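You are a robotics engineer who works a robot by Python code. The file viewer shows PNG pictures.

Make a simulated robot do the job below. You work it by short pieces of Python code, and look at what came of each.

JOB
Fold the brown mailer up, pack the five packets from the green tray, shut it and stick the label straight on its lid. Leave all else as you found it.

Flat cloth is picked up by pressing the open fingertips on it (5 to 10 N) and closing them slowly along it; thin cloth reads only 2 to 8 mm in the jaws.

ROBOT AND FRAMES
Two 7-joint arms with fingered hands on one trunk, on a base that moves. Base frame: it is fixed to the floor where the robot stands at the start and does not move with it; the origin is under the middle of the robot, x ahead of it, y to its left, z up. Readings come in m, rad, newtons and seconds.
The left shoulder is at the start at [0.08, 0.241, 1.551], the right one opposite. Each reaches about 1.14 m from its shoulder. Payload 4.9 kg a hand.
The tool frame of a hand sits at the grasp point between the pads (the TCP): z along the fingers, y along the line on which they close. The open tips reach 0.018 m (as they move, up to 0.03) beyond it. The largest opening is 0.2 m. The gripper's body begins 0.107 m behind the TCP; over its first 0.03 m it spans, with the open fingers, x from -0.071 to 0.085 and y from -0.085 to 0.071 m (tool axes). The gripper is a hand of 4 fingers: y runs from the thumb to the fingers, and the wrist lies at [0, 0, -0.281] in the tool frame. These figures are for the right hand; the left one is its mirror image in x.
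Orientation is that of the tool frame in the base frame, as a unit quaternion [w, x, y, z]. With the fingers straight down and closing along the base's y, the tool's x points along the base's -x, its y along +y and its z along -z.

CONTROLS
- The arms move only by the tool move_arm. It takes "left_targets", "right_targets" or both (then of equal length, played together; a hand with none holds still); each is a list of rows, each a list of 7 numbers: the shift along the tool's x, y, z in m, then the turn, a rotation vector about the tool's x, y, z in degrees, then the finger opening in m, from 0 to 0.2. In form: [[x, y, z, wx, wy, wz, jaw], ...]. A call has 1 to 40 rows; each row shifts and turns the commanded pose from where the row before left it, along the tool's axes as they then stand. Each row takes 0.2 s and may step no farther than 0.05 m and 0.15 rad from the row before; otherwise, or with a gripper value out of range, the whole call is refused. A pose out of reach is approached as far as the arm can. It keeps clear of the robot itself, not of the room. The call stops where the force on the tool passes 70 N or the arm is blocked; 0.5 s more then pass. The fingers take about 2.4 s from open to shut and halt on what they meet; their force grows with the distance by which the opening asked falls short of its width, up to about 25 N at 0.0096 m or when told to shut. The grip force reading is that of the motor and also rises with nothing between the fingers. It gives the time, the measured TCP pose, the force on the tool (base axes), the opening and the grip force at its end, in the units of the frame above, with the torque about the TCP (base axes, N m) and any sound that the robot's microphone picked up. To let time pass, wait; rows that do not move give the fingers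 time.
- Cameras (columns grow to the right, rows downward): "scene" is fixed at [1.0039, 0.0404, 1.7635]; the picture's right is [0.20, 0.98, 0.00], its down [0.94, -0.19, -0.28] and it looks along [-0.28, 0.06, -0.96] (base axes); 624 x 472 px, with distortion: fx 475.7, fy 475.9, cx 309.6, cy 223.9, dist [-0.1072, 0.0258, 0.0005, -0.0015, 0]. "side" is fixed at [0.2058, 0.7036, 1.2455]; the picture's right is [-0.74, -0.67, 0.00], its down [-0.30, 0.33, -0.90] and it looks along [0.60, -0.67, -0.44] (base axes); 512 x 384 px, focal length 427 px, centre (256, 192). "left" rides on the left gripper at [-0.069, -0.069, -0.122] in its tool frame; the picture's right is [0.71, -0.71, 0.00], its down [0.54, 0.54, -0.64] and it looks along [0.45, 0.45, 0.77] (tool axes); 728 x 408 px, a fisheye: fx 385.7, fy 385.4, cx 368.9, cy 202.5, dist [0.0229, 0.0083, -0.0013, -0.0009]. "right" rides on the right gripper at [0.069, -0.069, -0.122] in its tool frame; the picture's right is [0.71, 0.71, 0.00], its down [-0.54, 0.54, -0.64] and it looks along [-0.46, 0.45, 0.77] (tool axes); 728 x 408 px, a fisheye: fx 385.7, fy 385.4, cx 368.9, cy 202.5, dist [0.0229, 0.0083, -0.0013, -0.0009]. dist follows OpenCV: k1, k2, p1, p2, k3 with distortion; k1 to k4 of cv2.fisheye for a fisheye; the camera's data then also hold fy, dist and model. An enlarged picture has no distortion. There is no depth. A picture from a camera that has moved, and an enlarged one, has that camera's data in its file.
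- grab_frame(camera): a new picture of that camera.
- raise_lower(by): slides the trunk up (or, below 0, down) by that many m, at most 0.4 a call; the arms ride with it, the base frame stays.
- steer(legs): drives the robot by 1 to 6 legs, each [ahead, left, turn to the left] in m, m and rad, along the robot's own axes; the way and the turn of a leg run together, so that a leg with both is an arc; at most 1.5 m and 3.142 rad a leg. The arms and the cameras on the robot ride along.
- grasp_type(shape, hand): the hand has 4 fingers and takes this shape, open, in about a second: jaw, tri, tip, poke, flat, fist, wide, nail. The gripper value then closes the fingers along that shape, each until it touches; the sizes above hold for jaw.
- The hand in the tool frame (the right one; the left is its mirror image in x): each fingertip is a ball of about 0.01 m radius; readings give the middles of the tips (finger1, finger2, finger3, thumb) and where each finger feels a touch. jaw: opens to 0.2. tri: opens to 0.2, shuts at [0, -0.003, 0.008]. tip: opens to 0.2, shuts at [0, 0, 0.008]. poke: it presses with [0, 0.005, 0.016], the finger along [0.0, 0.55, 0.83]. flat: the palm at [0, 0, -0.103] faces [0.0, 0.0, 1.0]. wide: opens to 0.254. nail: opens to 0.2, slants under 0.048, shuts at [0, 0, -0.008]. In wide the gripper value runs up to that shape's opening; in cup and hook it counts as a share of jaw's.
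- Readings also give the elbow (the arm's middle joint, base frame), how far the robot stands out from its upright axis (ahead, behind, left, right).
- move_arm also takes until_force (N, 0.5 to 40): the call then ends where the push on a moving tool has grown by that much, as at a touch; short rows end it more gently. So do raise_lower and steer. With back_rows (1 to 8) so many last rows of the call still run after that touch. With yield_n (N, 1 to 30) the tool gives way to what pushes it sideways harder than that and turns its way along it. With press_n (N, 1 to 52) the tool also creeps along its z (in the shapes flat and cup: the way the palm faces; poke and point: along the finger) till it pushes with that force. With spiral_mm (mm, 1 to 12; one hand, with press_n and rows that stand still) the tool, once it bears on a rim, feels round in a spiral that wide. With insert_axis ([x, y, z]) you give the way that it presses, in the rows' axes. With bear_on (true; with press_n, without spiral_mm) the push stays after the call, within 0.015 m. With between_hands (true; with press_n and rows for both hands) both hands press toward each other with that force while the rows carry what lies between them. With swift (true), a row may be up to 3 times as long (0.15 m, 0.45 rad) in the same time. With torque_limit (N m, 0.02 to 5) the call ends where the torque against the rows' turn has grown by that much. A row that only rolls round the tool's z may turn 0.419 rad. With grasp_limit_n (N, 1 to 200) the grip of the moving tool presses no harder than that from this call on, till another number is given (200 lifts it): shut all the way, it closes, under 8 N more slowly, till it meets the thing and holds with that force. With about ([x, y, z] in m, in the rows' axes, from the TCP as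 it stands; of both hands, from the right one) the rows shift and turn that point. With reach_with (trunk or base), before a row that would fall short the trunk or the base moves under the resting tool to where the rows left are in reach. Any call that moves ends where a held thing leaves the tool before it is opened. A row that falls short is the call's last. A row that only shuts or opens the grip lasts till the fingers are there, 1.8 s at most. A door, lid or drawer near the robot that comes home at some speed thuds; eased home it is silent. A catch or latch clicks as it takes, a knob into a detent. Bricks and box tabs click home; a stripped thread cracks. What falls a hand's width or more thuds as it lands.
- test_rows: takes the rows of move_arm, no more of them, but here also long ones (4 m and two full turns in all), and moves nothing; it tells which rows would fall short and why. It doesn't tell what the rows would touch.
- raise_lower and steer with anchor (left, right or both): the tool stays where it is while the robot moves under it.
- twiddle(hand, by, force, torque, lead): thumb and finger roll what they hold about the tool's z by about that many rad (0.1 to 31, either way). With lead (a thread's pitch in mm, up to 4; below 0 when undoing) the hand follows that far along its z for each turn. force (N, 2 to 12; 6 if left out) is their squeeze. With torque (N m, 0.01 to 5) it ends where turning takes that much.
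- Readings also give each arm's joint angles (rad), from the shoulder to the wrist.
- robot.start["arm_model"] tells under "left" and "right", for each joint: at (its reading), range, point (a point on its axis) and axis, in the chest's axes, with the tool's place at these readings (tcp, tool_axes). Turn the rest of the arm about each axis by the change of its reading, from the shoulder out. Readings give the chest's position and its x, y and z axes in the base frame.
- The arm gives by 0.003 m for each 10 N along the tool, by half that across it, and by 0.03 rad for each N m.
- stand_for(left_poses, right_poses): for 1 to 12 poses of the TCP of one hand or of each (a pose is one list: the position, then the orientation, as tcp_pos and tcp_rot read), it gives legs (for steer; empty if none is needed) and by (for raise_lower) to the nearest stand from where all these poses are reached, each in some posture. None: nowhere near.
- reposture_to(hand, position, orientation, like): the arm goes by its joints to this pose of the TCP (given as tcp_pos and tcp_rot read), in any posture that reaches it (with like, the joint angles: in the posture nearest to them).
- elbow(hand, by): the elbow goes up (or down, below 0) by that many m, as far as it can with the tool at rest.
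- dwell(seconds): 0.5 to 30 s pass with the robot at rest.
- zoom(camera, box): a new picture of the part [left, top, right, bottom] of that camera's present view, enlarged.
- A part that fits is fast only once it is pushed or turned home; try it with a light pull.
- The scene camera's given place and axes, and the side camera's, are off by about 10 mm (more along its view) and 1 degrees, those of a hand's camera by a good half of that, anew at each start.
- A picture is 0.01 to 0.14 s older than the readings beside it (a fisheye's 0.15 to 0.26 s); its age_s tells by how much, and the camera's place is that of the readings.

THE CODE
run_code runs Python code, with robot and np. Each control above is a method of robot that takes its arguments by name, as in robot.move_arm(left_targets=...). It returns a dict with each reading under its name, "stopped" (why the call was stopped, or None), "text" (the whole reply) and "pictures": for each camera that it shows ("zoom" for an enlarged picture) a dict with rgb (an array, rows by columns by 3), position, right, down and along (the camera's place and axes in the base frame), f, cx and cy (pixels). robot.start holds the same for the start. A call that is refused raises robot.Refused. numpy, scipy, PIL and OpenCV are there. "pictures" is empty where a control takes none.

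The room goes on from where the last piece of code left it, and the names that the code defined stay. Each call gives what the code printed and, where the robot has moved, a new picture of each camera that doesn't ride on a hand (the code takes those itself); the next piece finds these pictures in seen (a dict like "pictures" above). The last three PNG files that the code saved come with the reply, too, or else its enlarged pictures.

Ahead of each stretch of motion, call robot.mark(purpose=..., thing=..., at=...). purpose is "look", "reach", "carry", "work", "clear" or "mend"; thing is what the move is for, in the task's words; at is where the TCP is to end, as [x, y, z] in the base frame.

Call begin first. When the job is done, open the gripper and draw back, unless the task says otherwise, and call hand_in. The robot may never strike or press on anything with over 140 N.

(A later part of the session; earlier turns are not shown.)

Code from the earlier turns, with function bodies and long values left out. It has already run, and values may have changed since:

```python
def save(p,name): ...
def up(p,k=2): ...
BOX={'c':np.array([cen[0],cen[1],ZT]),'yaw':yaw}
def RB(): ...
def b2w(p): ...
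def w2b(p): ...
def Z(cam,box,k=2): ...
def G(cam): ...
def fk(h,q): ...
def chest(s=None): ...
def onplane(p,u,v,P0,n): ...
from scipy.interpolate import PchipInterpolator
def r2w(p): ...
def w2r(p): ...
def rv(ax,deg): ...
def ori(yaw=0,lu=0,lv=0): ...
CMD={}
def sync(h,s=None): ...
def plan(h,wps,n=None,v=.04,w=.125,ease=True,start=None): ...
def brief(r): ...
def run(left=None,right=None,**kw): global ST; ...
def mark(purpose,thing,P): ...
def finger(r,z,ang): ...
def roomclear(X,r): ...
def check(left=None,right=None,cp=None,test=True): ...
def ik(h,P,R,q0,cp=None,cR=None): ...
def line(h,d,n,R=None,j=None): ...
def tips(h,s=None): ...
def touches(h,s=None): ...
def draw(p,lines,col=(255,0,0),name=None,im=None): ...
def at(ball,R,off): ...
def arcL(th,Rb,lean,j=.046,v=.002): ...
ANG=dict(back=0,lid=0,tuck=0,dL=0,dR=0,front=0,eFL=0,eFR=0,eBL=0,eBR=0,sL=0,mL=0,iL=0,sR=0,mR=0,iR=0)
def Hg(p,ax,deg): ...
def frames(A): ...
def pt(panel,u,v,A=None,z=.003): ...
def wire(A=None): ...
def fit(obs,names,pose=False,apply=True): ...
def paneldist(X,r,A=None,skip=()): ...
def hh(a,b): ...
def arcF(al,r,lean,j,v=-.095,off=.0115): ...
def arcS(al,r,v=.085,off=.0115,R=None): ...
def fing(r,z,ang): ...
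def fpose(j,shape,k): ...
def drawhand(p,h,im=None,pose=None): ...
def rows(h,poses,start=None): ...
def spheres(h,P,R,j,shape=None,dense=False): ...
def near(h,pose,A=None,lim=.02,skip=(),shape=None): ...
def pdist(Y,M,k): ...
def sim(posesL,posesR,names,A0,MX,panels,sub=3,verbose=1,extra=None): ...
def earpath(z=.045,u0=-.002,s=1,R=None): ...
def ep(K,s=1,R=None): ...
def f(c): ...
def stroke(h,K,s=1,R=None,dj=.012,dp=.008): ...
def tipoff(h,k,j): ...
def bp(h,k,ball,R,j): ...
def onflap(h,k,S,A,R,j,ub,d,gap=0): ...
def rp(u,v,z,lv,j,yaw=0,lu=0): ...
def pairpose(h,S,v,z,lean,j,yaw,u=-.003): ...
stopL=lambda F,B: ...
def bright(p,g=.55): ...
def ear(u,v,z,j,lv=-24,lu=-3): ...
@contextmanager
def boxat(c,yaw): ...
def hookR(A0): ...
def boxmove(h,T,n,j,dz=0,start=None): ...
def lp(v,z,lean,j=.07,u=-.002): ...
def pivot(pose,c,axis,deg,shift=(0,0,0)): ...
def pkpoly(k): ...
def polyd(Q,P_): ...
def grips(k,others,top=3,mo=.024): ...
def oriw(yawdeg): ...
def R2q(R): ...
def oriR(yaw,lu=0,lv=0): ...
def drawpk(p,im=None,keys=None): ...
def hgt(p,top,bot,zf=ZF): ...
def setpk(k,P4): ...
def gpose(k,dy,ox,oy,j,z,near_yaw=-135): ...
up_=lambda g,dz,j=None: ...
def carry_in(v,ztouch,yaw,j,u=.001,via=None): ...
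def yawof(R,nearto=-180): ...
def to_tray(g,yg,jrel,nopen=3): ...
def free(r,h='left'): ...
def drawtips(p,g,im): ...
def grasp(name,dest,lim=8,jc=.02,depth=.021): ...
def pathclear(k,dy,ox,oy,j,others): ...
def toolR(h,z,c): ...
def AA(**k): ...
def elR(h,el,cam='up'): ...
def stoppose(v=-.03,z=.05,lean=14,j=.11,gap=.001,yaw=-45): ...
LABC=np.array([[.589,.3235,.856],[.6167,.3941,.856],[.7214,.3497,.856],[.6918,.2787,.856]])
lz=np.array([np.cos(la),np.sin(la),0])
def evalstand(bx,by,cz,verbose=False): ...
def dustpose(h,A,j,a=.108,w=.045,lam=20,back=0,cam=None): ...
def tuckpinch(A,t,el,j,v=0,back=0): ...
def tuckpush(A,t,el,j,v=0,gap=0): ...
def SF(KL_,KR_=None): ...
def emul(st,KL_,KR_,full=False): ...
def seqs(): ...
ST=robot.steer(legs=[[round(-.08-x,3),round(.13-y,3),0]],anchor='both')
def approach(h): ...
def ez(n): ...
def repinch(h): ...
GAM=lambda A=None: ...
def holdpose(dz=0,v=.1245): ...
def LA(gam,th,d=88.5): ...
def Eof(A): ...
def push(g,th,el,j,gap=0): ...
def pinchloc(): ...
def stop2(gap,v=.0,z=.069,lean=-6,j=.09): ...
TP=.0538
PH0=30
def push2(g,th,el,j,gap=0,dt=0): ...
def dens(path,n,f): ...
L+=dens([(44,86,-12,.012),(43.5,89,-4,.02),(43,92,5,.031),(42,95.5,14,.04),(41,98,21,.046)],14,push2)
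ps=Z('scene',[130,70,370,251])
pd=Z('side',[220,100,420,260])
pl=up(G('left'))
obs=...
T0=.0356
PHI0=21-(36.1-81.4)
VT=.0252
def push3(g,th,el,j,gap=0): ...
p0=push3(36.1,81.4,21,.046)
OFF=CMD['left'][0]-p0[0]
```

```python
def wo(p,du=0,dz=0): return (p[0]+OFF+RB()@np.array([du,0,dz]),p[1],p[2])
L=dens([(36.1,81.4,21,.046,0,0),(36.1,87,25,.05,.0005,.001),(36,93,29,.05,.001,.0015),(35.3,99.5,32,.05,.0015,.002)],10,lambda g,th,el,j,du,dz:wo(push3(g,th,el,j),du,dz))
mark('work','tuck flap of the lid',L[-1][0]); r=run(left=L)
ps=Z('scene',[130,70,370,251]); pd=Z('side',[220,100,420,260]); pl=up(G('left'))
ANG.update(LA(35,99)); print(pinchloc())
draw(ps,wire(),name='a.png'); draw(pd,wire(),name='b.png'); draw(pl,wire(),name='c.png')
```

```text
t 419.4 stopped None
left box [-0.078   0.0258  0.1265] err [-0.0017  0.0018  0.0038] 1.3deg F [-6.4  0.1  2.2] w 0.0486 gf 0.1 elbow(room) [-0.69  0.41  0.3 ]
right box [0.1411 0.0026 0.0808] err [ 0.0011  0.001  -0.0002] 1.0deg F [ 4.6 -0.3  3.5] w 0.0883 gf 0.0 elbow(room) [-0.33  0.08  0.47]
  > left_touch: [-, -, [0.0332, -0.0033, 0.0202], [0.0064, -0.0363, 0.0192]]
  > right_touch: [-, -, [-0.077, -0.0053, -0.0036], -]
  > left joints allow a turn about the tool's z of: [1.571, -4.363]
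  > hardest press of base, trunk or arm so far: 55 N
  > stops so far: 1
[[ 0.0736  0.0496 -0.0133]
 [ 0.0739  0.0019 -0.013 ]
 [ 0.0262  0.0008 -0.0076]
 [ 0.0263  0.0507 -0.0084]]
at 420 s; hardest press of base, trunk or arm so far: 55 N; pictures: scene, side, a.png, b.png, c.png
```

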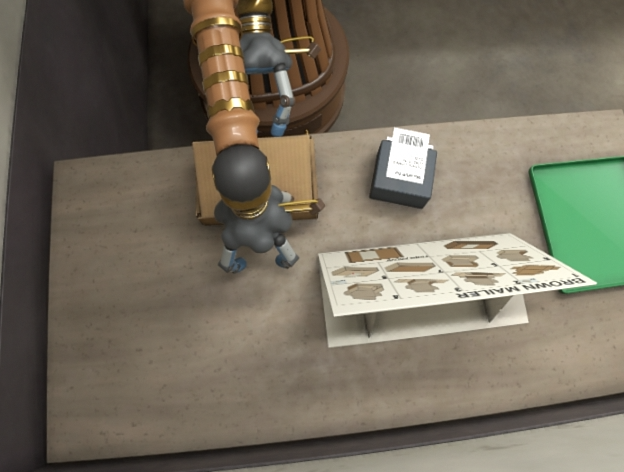

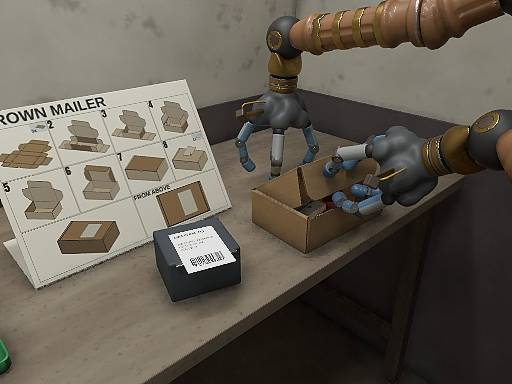

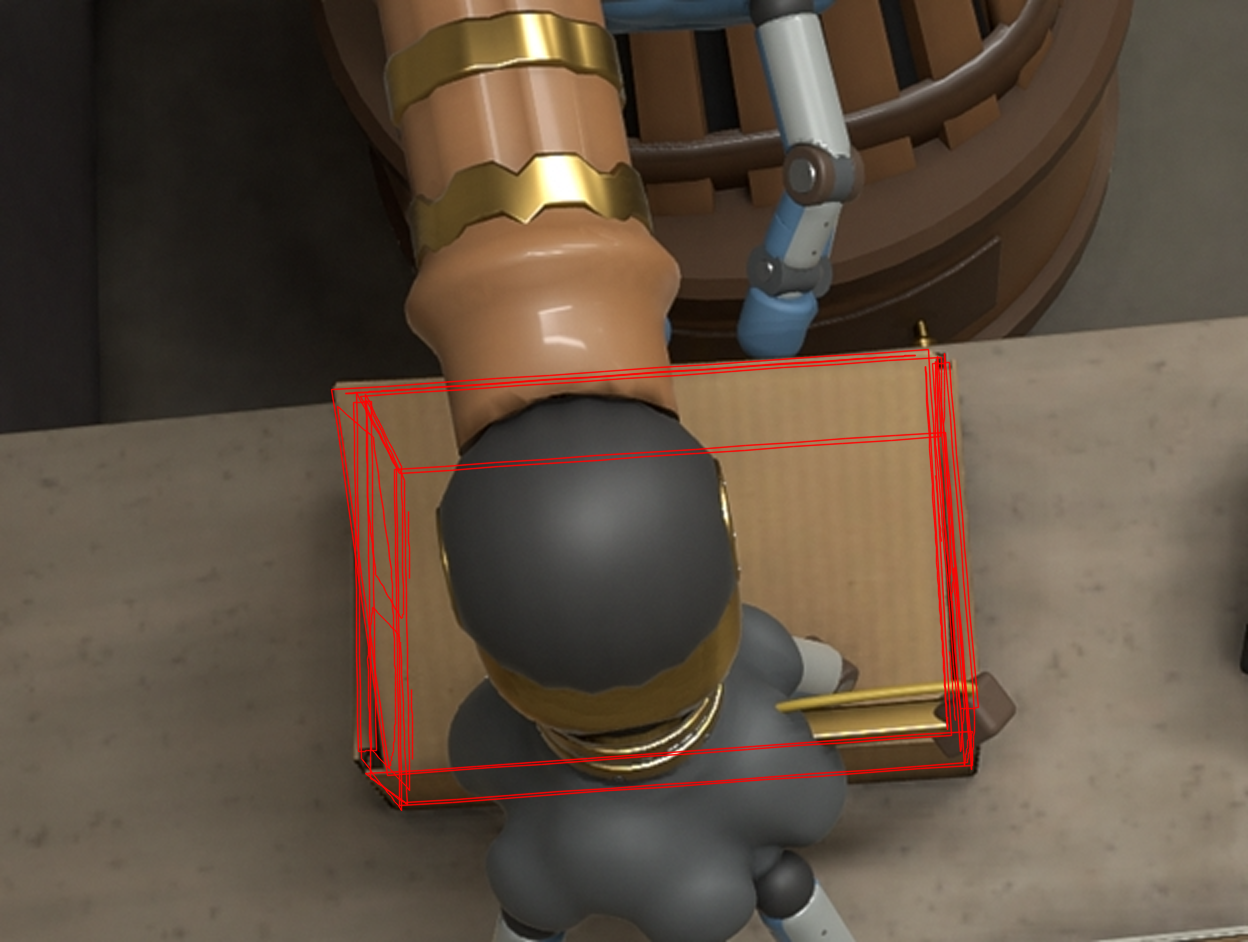

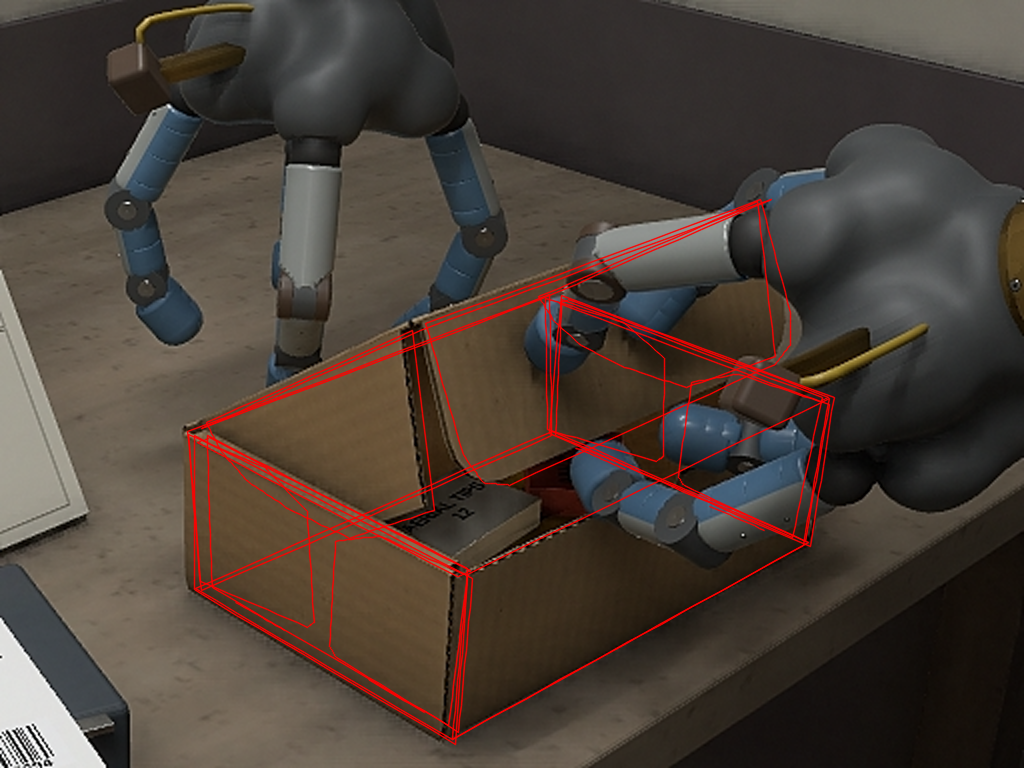

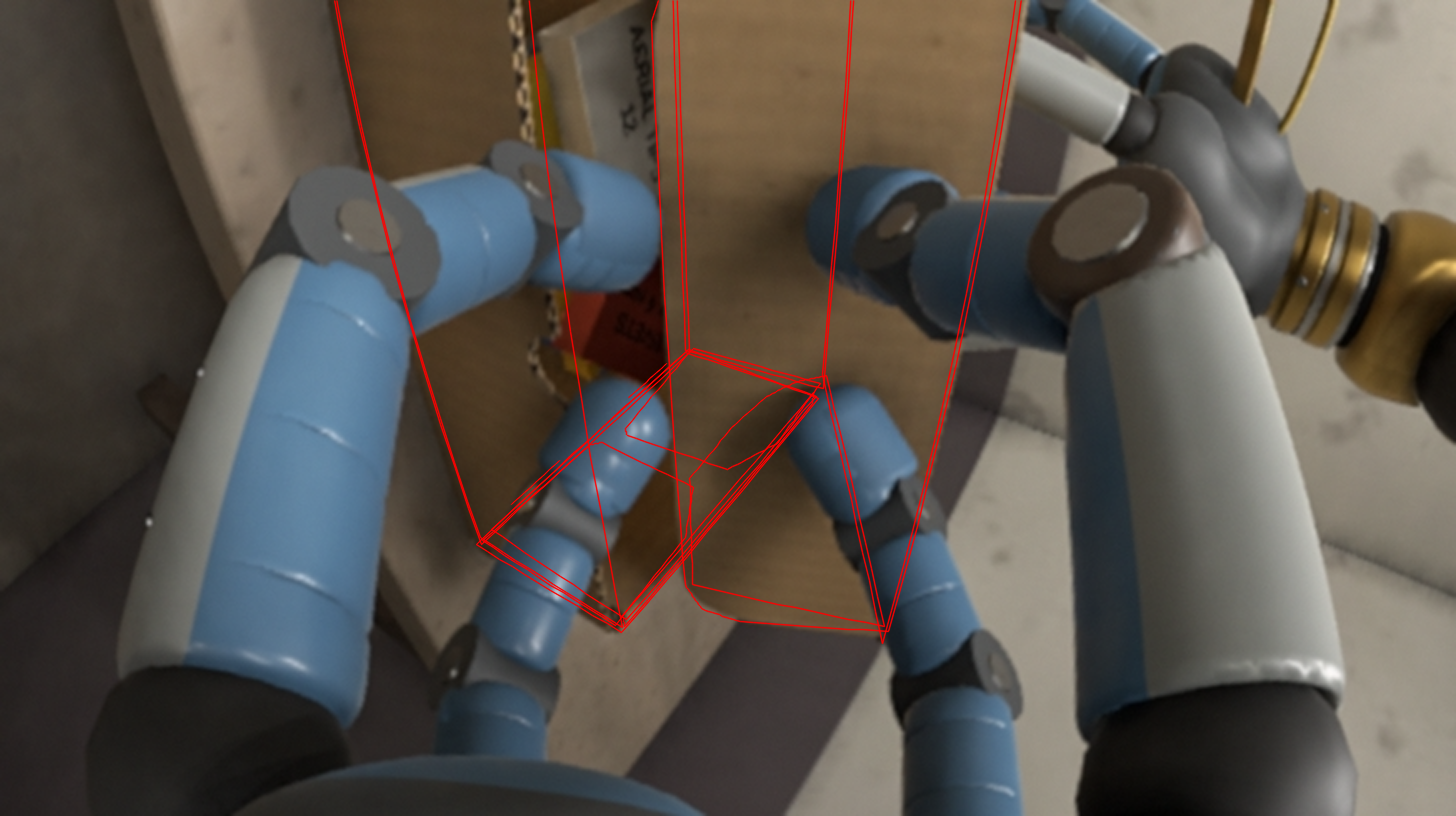

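```python
pz=Z('side',[280,150,380,225]); save(pz,'a.png')
ANG.update(LA(36,101.5)); BOX['c']=BOX['c']+RB()@np.array([.001,0,0]); print(pinchloc(),Eof(ANG))
draw(pz,wire(),name='b.png'); draw(pl,wire(),name='c.png')
```

```text
[[ 0.0762  0.0496 -0.0167]
 [ 0.0765  0.0019 -0.0164]
 [ 0.0289  0.0008 -0.0096]
 [ 0.029   0.0507 -0.0105]] [-0.0663  0.      0.102 ]
at 420 s; hardest press of base, trunk or arm so far: 55 N; pictures: a.png, b.png, c.png
```

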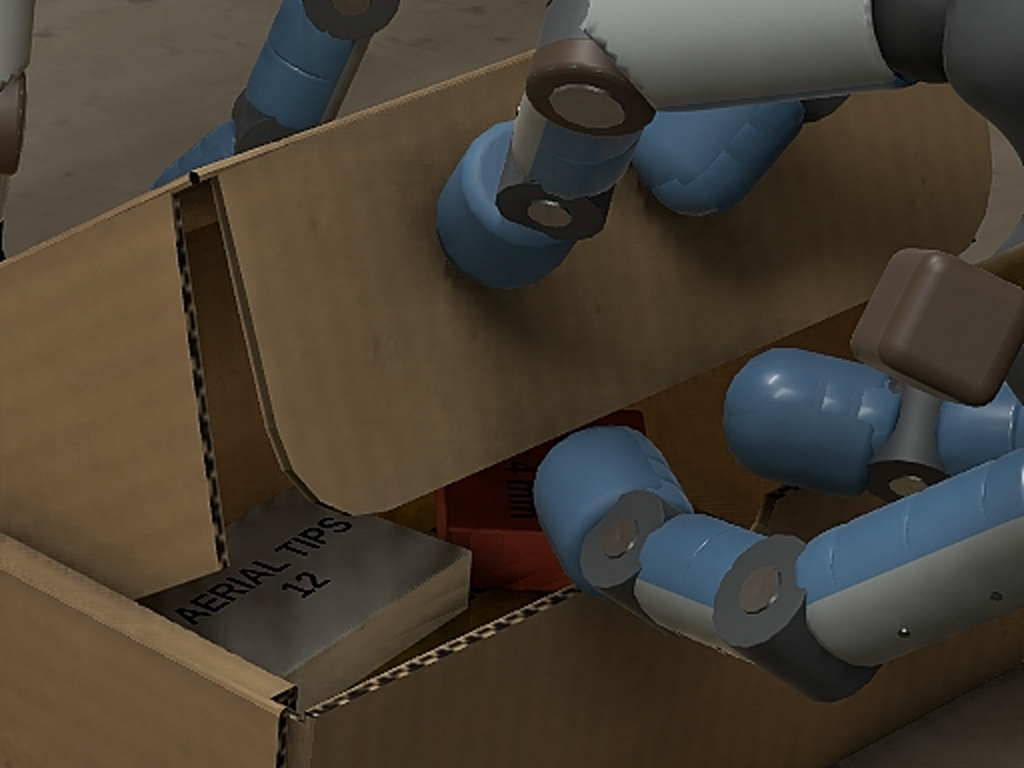

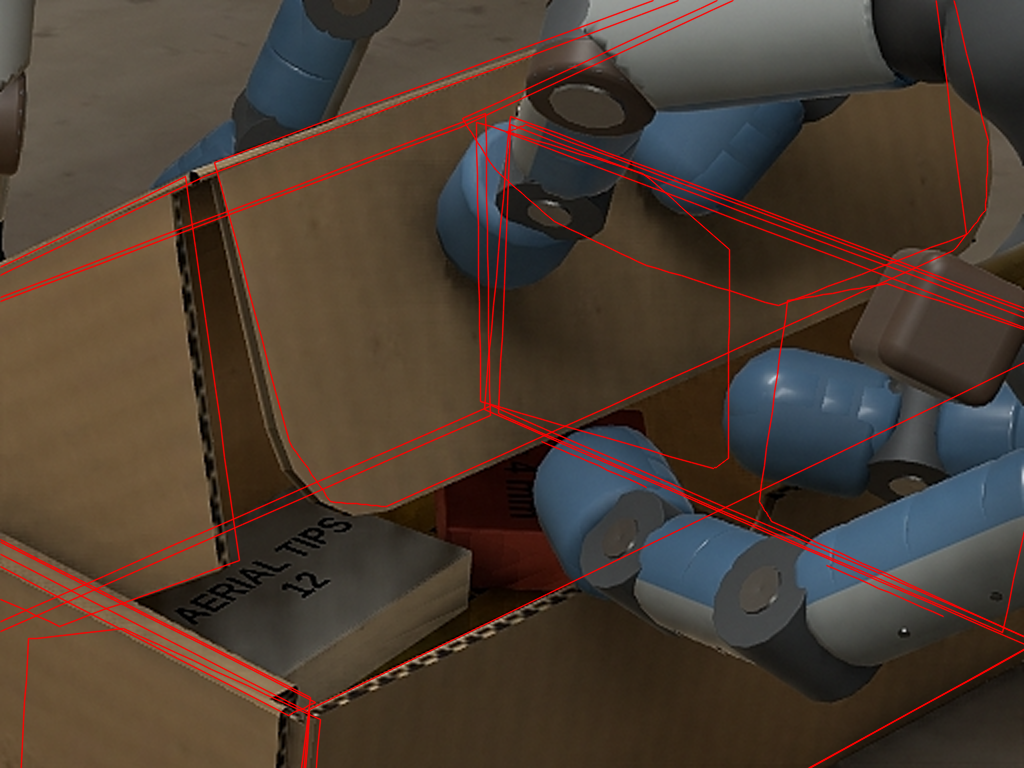

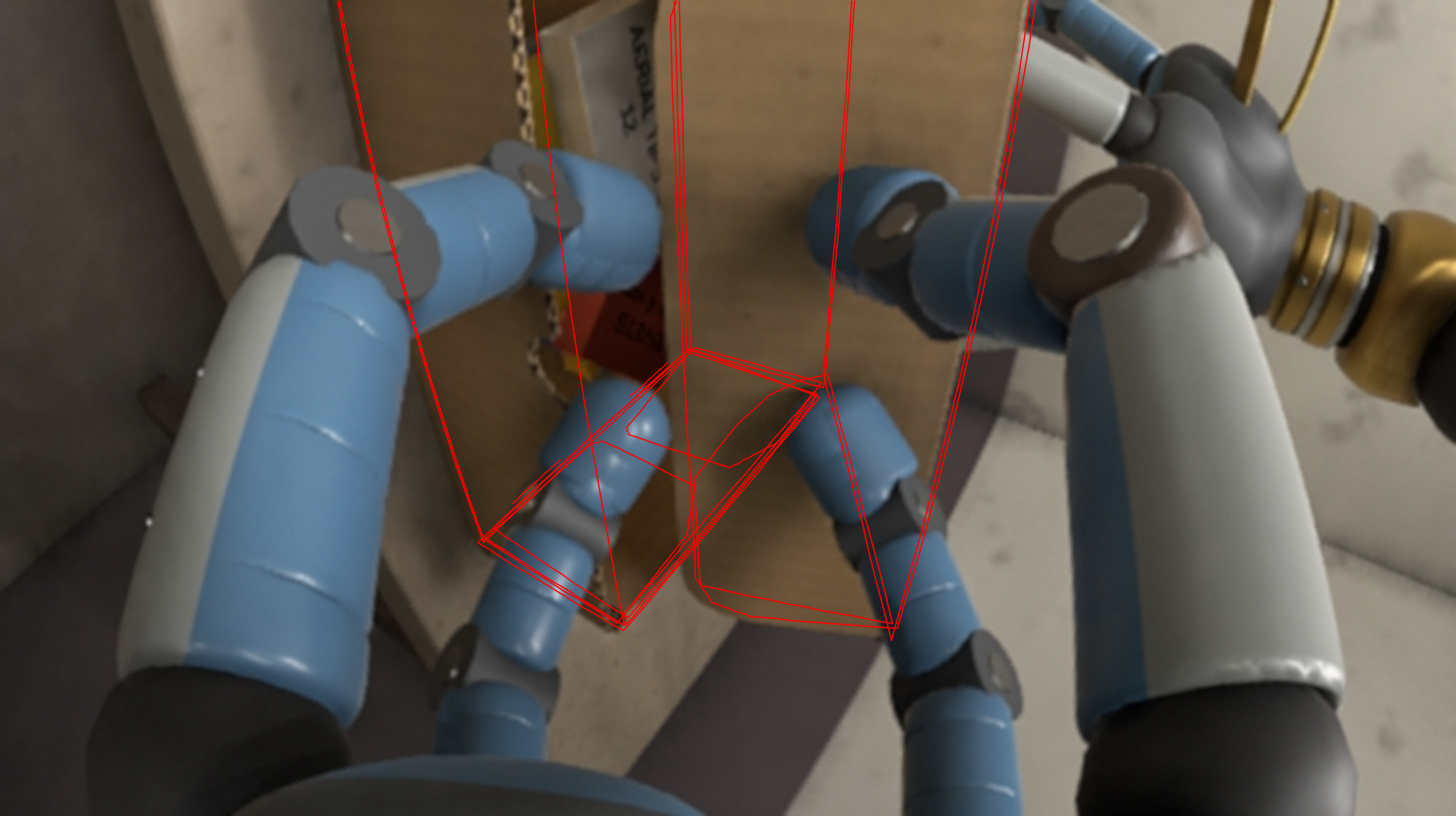

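```python
ANG.update(LA(35.7,101)); T0=.0285; PHI0=32-(35.7-101); VT=.0255
p0=push3(35.7,101,32,.05); OFF=CMD['left'][0]-p0[0]; ACT=np.array(ST['left_tcp_pos'])-p0[0]; print('off',RB().T@OFF,'actual-model',RB().T@ACT)
PTH=[(35.7,101,32,.05),(34,102,37,.05),(31.5,103,41,.05),(28.5,103.5,43,.05),(25,102.5,44,.05),(22,100.5,44,.05),(19,98,44,.05),(16.5,95.5,44,.05)]
for g,th,el,j in PTH:
    p=push3(g,th,el,j); A=LA(g,th)
    print(g,th,el,j,'tcp',w2b(p[0]),'E',Eof(A),'t',round(T0-.0113*np.radians(el-(g-th)-PHI0),4),near('left',(p[0]+ACT,p[1],p[2]),A,.02))
L=dens(PTH,14,lambda g,th,el,j:wo(push3(g,th,el,j))); check(left=L)
```

```text
off [ 0.0027 -0.0013 -0.0033] actual-model [0.0008 0.0003 0.0005]
35.7 101 32 0.05 tcp [-0.0798  0.0255  0.126 ] E [-0.067   0.      0.1014] t 0.0285 {'front': (0.013, 'f1tip'), 'lid': (0.018, 'f3tip'), 'tuck': (-0.001, 'thtip')}
34 102 37 0.05 tcp [-0.0821  0.0255  0.1245] E [-0.0666  0.      0.0964] t 0.027 {'front': (0.014, 'f1tip'), 'lid': (0.016, 'f3tip'), 'tuck': (-0.001, 'f3tip')}
31.5 103 41 0.05 tcp [-0.0849  0.0255  0.1206] E [-0.0662  0.      0.0894] t 0.0255 {'front': (0.014, 'f1tip'), 'lid': (0.014, 'f3d2'), 'tuck': (-0.001, 'thtip')}
28.5 103.5 43 0.05 tcp [-0.0877  0.0255  0.1145] E [-0.0661  0.      0.0813] t 0.0244 {'front': (0.013, 'f1tip'), 'lid': (0.013, 'thd2'), 'tuck': (-0.001, 'thtip')}
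25 102.5 44 0.05 tcp [-0.091   0.0255  0.1066] E [-0.0673  0.      0.0723] t 0.0237 {'front': (0.013, 'f1tip'), 'lid': (0.012, 'f3d2'), 'tuck': (-0.001, 'f3tip')}
22 100.5 44 0.05 tcp [-0.0938  0.0255  0.0993] E [-0.0693  0.      0.0648] t 0.0235 {'front': (0.014, 'f1tip'), 'lid': (0.011, 'f3d2'), 'tuck': (-0.001, 'f3tip')}
19 98 44 0.05 tcp [-0.0963  0.0255  0.0919] E [-0.0715  0.      0.0573] t 0.0234 {'front': (0.016, 'f3tip'), 'lid': (0.011, 'f3d2'), 'tuck': (-0.001, 'f3tip')}
16.5 95.5 44 0.05 tcp [-0.0983  0.0255  0.0857] E [-0.0734  0.      0.0511] t 0.0234 {'front': (0.01, 'f3tip'), 'lid': (0.011, 'f3d2'), 'tuck': (-0.001, 'thtip')}
rows 14 {'hands': (0.08, 4)}
  q end {'left': array([-0.71, -0.02, -0.  ,  1.63, -0.5 , -0.96, -1.62]), 'right': array([-0.15,  0.78,  0.  ,  0.65, -0.03, -1.33,  1.06])}
  test: every row is in reach
left fingertips at the last pose, as now bent (base frame): [[0.537, 0.082, 0.84], [0.531, 0.034, 0.839], [0.564, 0.028, 0.873], [0.571, 0.078, 0.874]]
at 420 s; hardest press of base, trunk or arm so far: 55 N; pictures: scene, side
```

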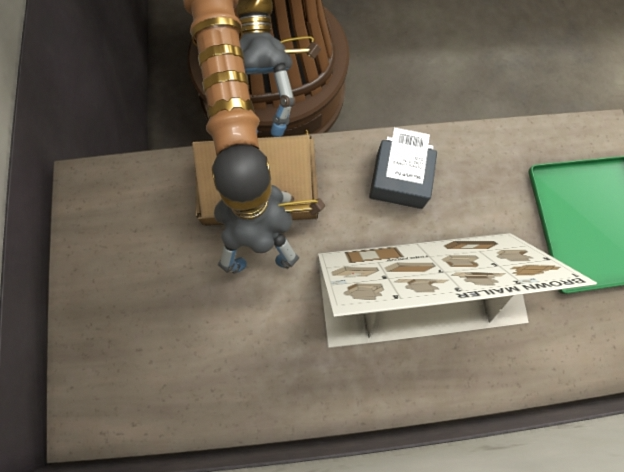

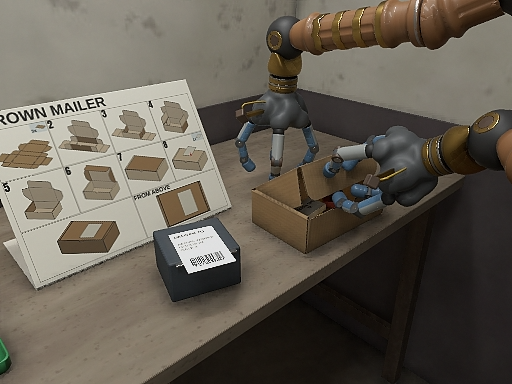

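```python
PTH=[(35.7,101,32,.05),(34,102,36.5,.05),(31.5,103,39.5,.05),(28.5,103.5,41,.05),(25,102.5,41.5,.05),(22,100.5,41.5,.05),(19,98,41.5,.05),(16.5,95.5,41.5,.05)]
L=dens(PTH,13,lambda g,th,el,j:wo(push3(g,th,el,j)))
mark('work','tuck flap of the lid',L[-1][0]); r=run(left=L,until_force=9)
ps=Z('scene',[130,70,370,251]); pd=Z('side',[220,100,420,260]); pl=up(G('left'))
ANG.update(LA(16.5,95.5)); print(pinchloc())
draw(ps,wire(),name='a.png'); draw(pd,wire(),name='b.png'); save(pl,'c.png')
```

```text
t 422.6 stopped None
left box [-0.0956  0.0246  0.0834] err [-0.0005  0.0004  0.0025] 1.0deg F [-3.8 -1.   2.1] w 0.05 gf 0.1 elbow(room) [-0.68  0.41  0.3 ]
right box [0.1404 0.0025 0.0808] err [ 0.0014  0.0008 -0.0002] 0.9deg F [4.9 0.1 5.1] w 0.0883 gf 0.1 elbow(room) [-0.33  0.08  0.47]
  > left_touch: [-, -, -, [0.006, -0.0362, 0.0194]]
  > right_touch: [-, -, [-0.0726, -0.0056, -0.0003], -]
  > left joints allow a turn about the tool's z of: [1.396, -4.538]
  > hardest press of base, trunk or arm so far: 55 N
  > stops so far: 1
[[ 0.0663  0.049  -0.0329]
 [ 0.0663  0.0007 -0.033 ]
 [ 0.0245  0.0004 -0.0094]
 [ 0.0246  0.0486 -0.0086]]
at 423 s; hardest press of base, trunk or arm so far: 55 N; pictures: scene, side, a.png, b.png, c.png
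```

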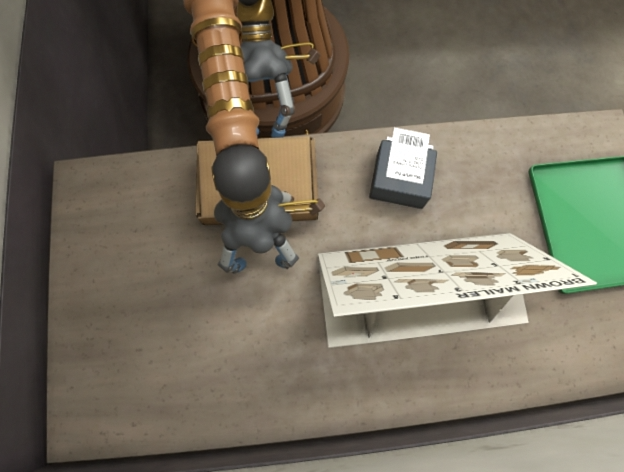

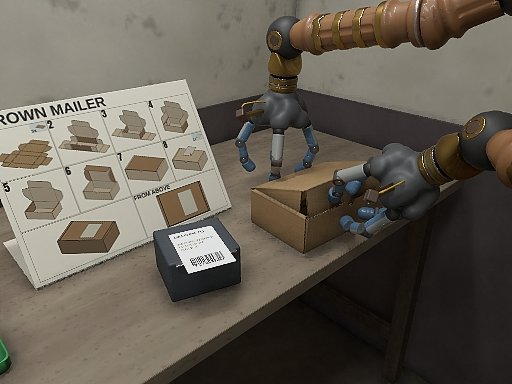

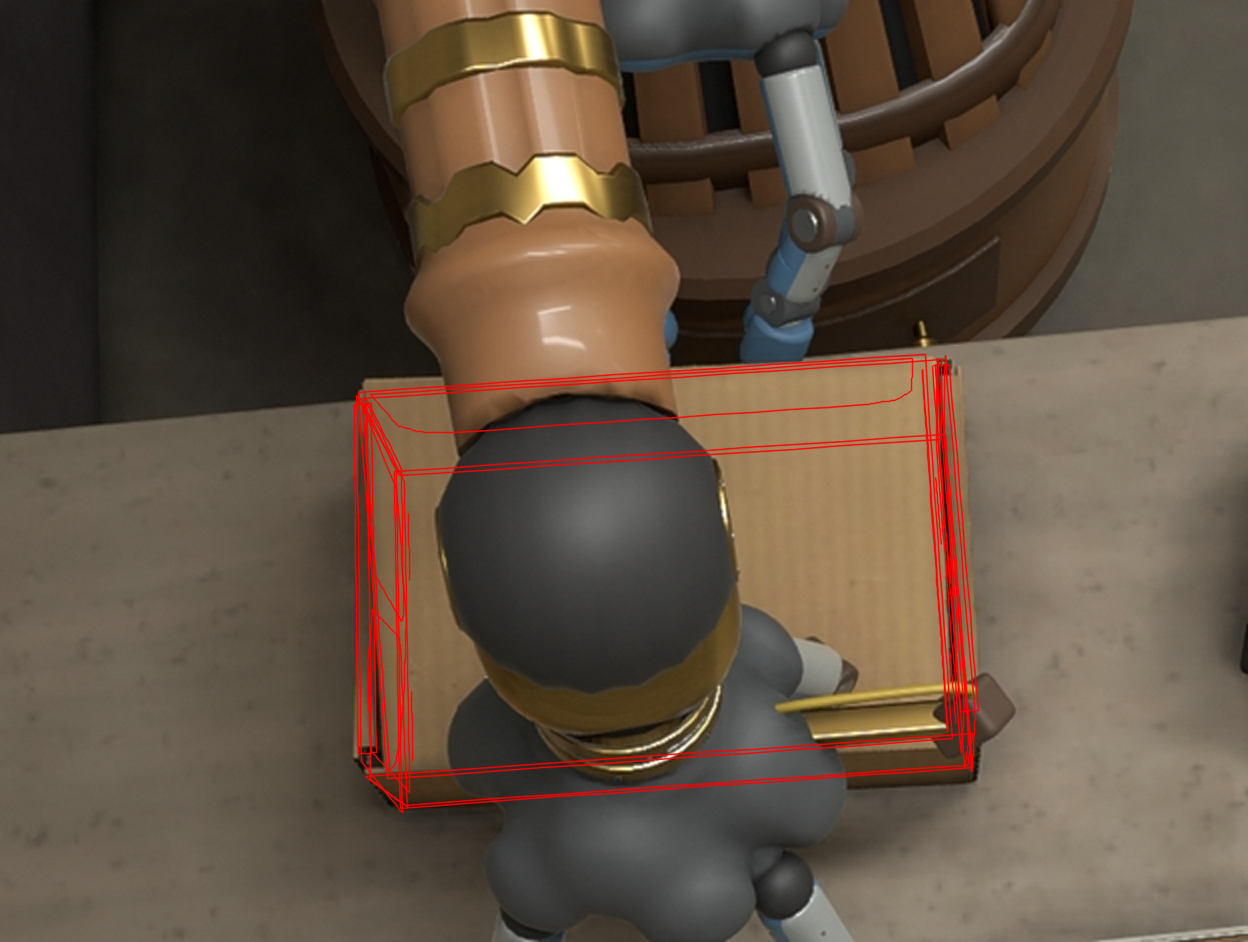

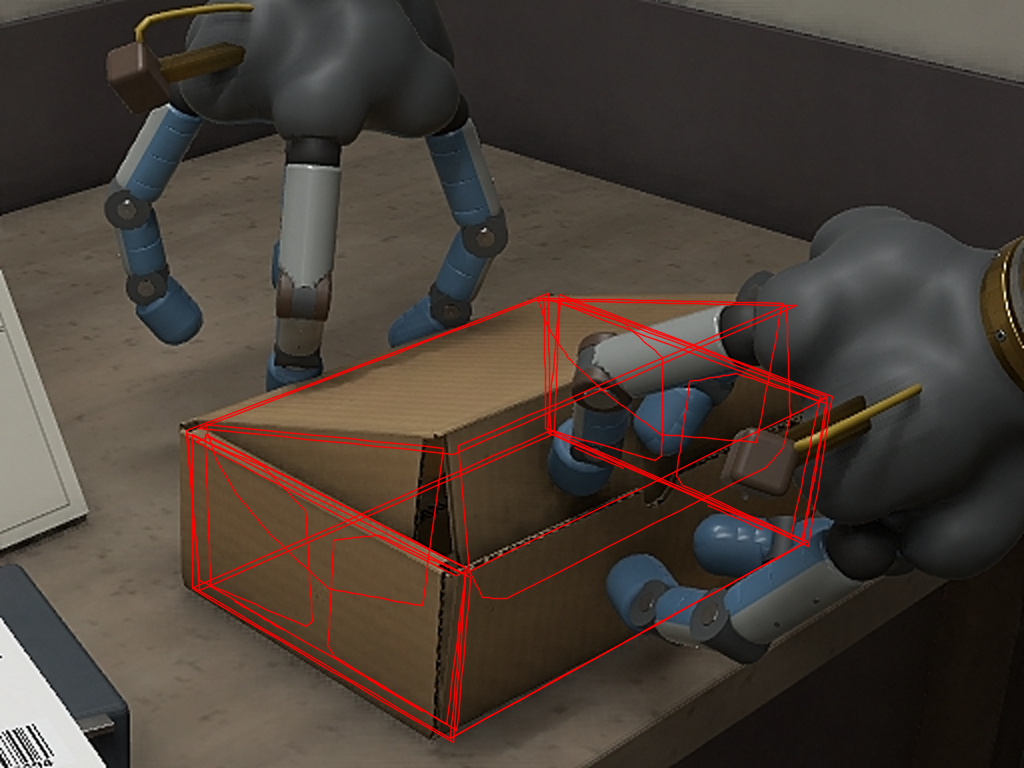

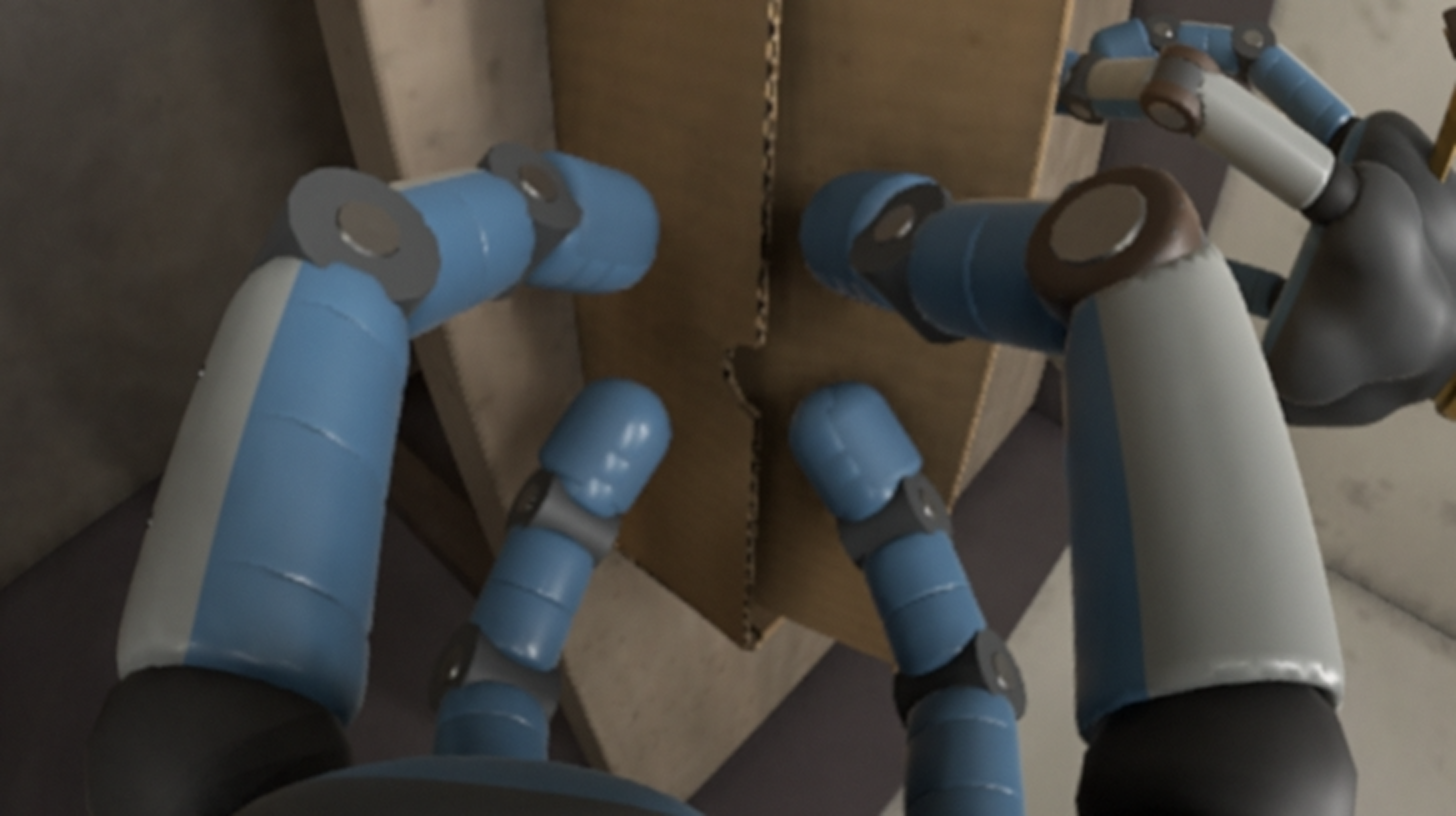

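```python
pa=Z('side',[140,205,260,310]); pb=Z('scene',[350,115,470,215]); pc=Z('side',[40,130,240,280])
save(pa,'a.png'); save(pb,'b.png'); save(pc,'c.png'); print(LABC, lz)
```

```text
[[0.589  0.3235 0.856 ]
 [0.6167 0.3941 0.856 ]
 [0.7214 0.3497 0.856 ]
 [0.6918 0.2787 0.856 ]] [ 0.9178 -0.3971  0.    ]
at 423 s; hardest press of base, trunk or arm so far: 55 N; pictures: a.png, b.png, c.png
```

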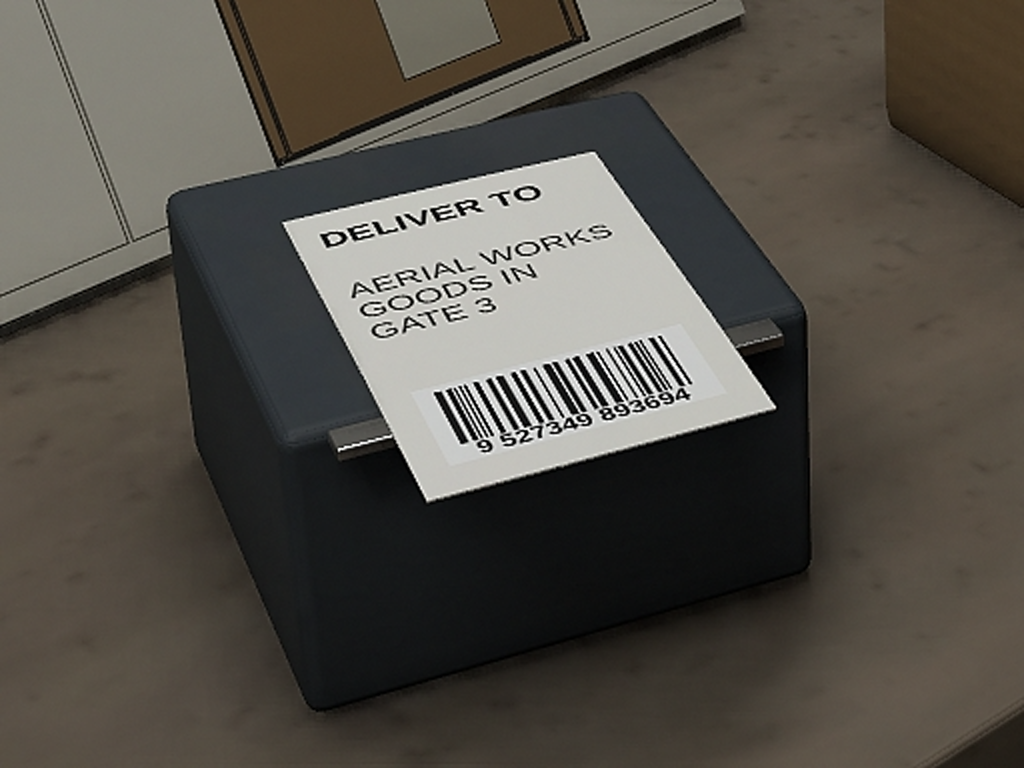

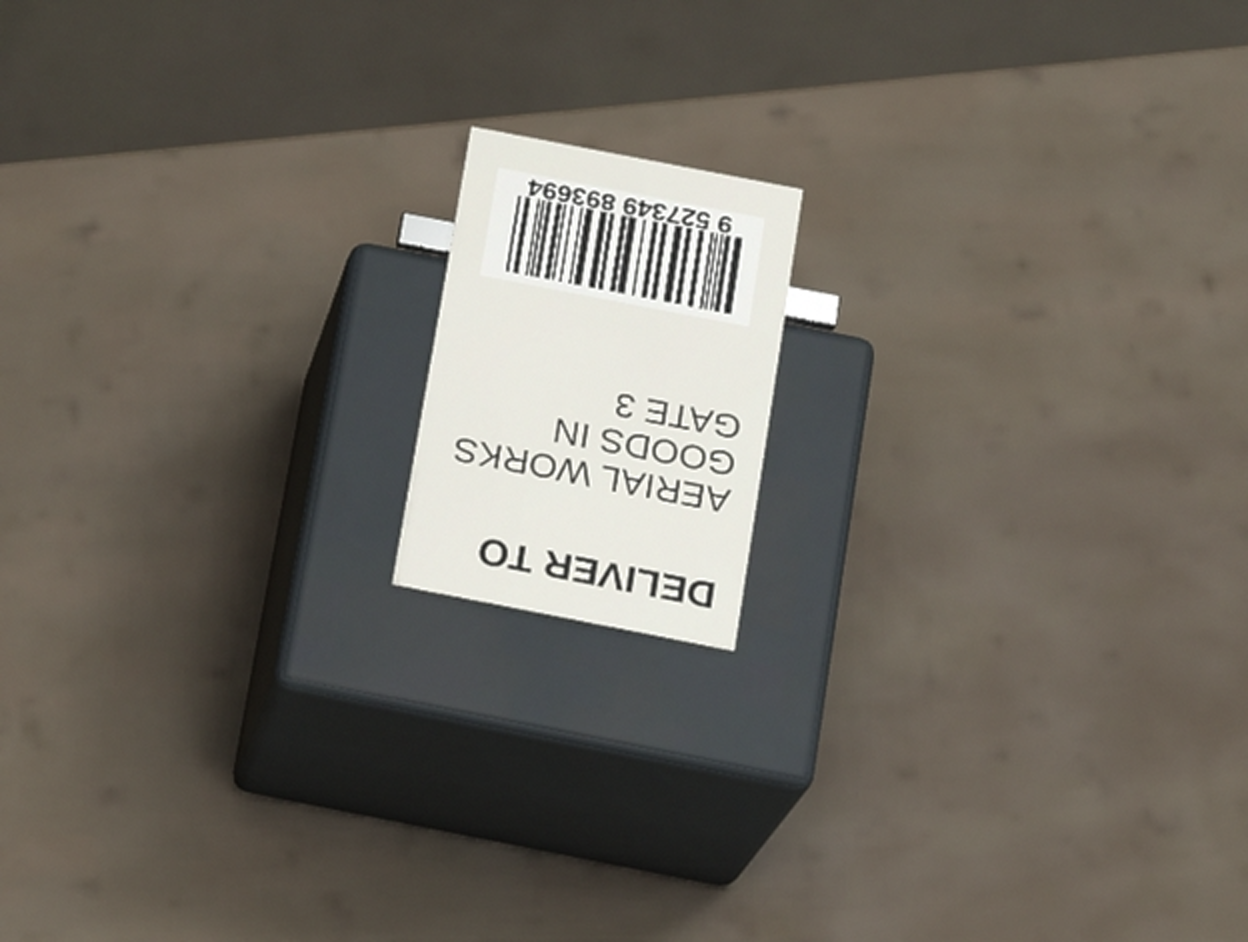

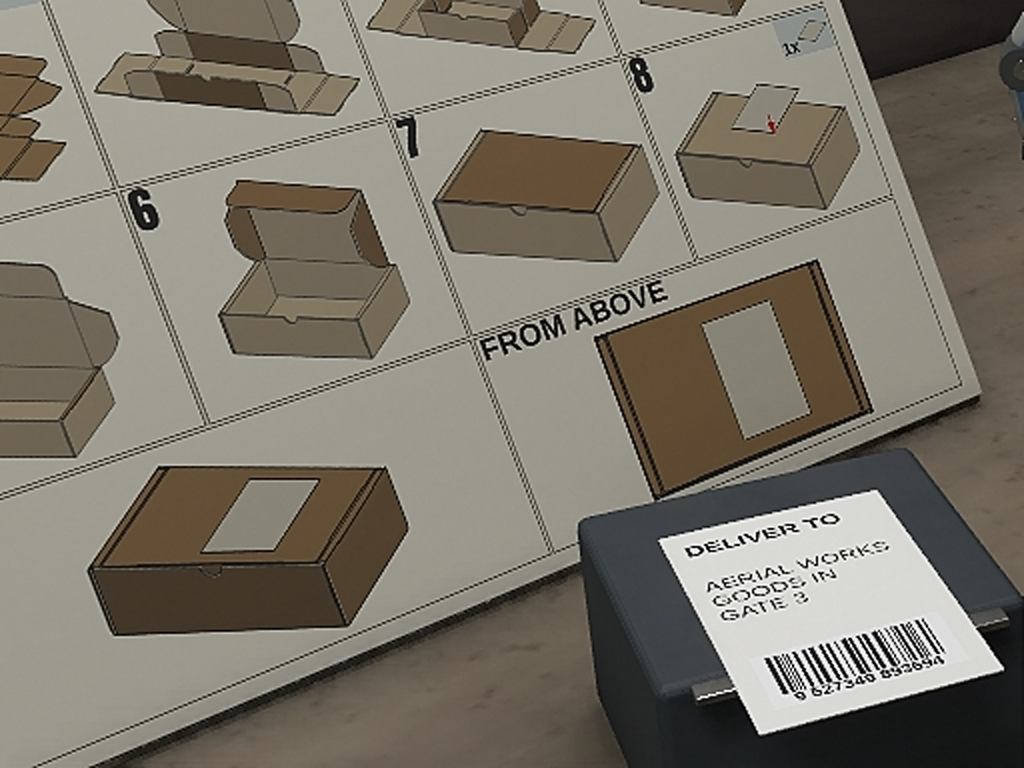

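```python
obs=[(pd,'lid',.301,.11,434,437),(pd,'base',-.076,.12,436,733),(pd,'base',.076,.12,188,584),(pd,'front',-.151,.118,452,570),
(ps,'lid',.301,-.11,365,383),(ps,'lid',.301,.11,930,361),(ps,'base',.076,-.12,402,805),(ps,'base',.076,.12,974,777),(pd,'lid',.151,.11,200,421),(pd,'lid',.151,-.11,549,296)]
fit(obs,['lid','back'],pose=True); print(GAM(),pinchloc())
def lidpress(g,s=.136,gap=0,j=.07,lean=-4,v=0):
    R=ori(-135,lean,0); T=sorted([RB().T@R@tipoff('right',k,j) for k in range(4)],key=lambda t:t[0]); m=(T[0]+T[1])/2
    C=(frames(LA(g,90))['lid']@[.151+s,v,-.0108-gap,1])[:3]
    return (b2w(C-m),R,j)
g=GAM(); P,R,j=CMD['right']
W=[(P+RB()@np.array([.012,0,.012]),R,j),(P+RB()@np.array([.005,0,.045]),R,.085),(b2w([.08,0,.158]),ori(-135,-4,0),.075),lidpress(g,.125,.016),lidpress(g,.125,.003)]
Rr=plan('right',W,v=.022)
for p in Rr: print(w2b(p[0]),near('right',p,ANG,.02))
check(right=Rr)
draw(ps,wire(),name='a.png'); draw(pd,wire(),name='b.png')
```

```text
{'lid': np.float64(77.4), 'back': np.float64(83.9)} pose [ 1.4  0.9 -1.7] res [ 4.  0. -1.  3.  0. -2. -2.  1. -3. -1.  3. -2. -5. -2. -4.  1. -4.  3. -7.  5.]
18.73046200709571 [[ 0.0739  0.0448 -0.0323]
 [ 0.0736 -0.0035 -0.0311]
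 [ 0.0309 -0.0029 -0.0092]
 [ 0.0313  0.0453 -0.0097]]
[0.1481 0.0045 0.089 ] {'back': (0.011, 'thd2'), 'lid': (0.011, 'thd2')}
[0.149  0.0045 0.1014] {'back': (0.017, 'thtip'), 'lid': (0.017, 'thtip')}
[0.1448 0.0045 0.1204] {}
[0.1348 0.004  0.1358] {}
[0.1116 0.0022 0.1502] {}
[0.0836 0.0002 0.1579] {}
[ 0.0567 -0.0005  0.1577] {}
[ 0.031  -0.0003  0.1566] {}
[ 0.0139 -0.0001  0.1549] {}
[0.0054 0.     0.1529] {'lid': (0.015, 'f3tip')}
[0.0017 0.     0.1409] {'lid': (0.003, 'f3tip'), 'tuck': (0.017, 'f3tip')}
rows 11 {'hands': (0.031, 10)}
  q end {'left': array([-0.72, -0.04, -0.  ,  1.62, -0.56, -0.91, -1.57]), 'right': array([-0.21,  0.41,  0.  ,  1.42, -0.03, -1.76,  1.15])}
  test: every row is in reach
right fingertips at the last pose, as now bent (base frame): [[0.683, 0.053, 0.913], [0.67, -0.022, 0.914], [0.595, -0.01, 0.908], [0.607, 0.065, 0.908]]
at 423 s; hardest press of base, trunk or arm so far: 55 N; pictures: scene, side, a.png, b.png
```

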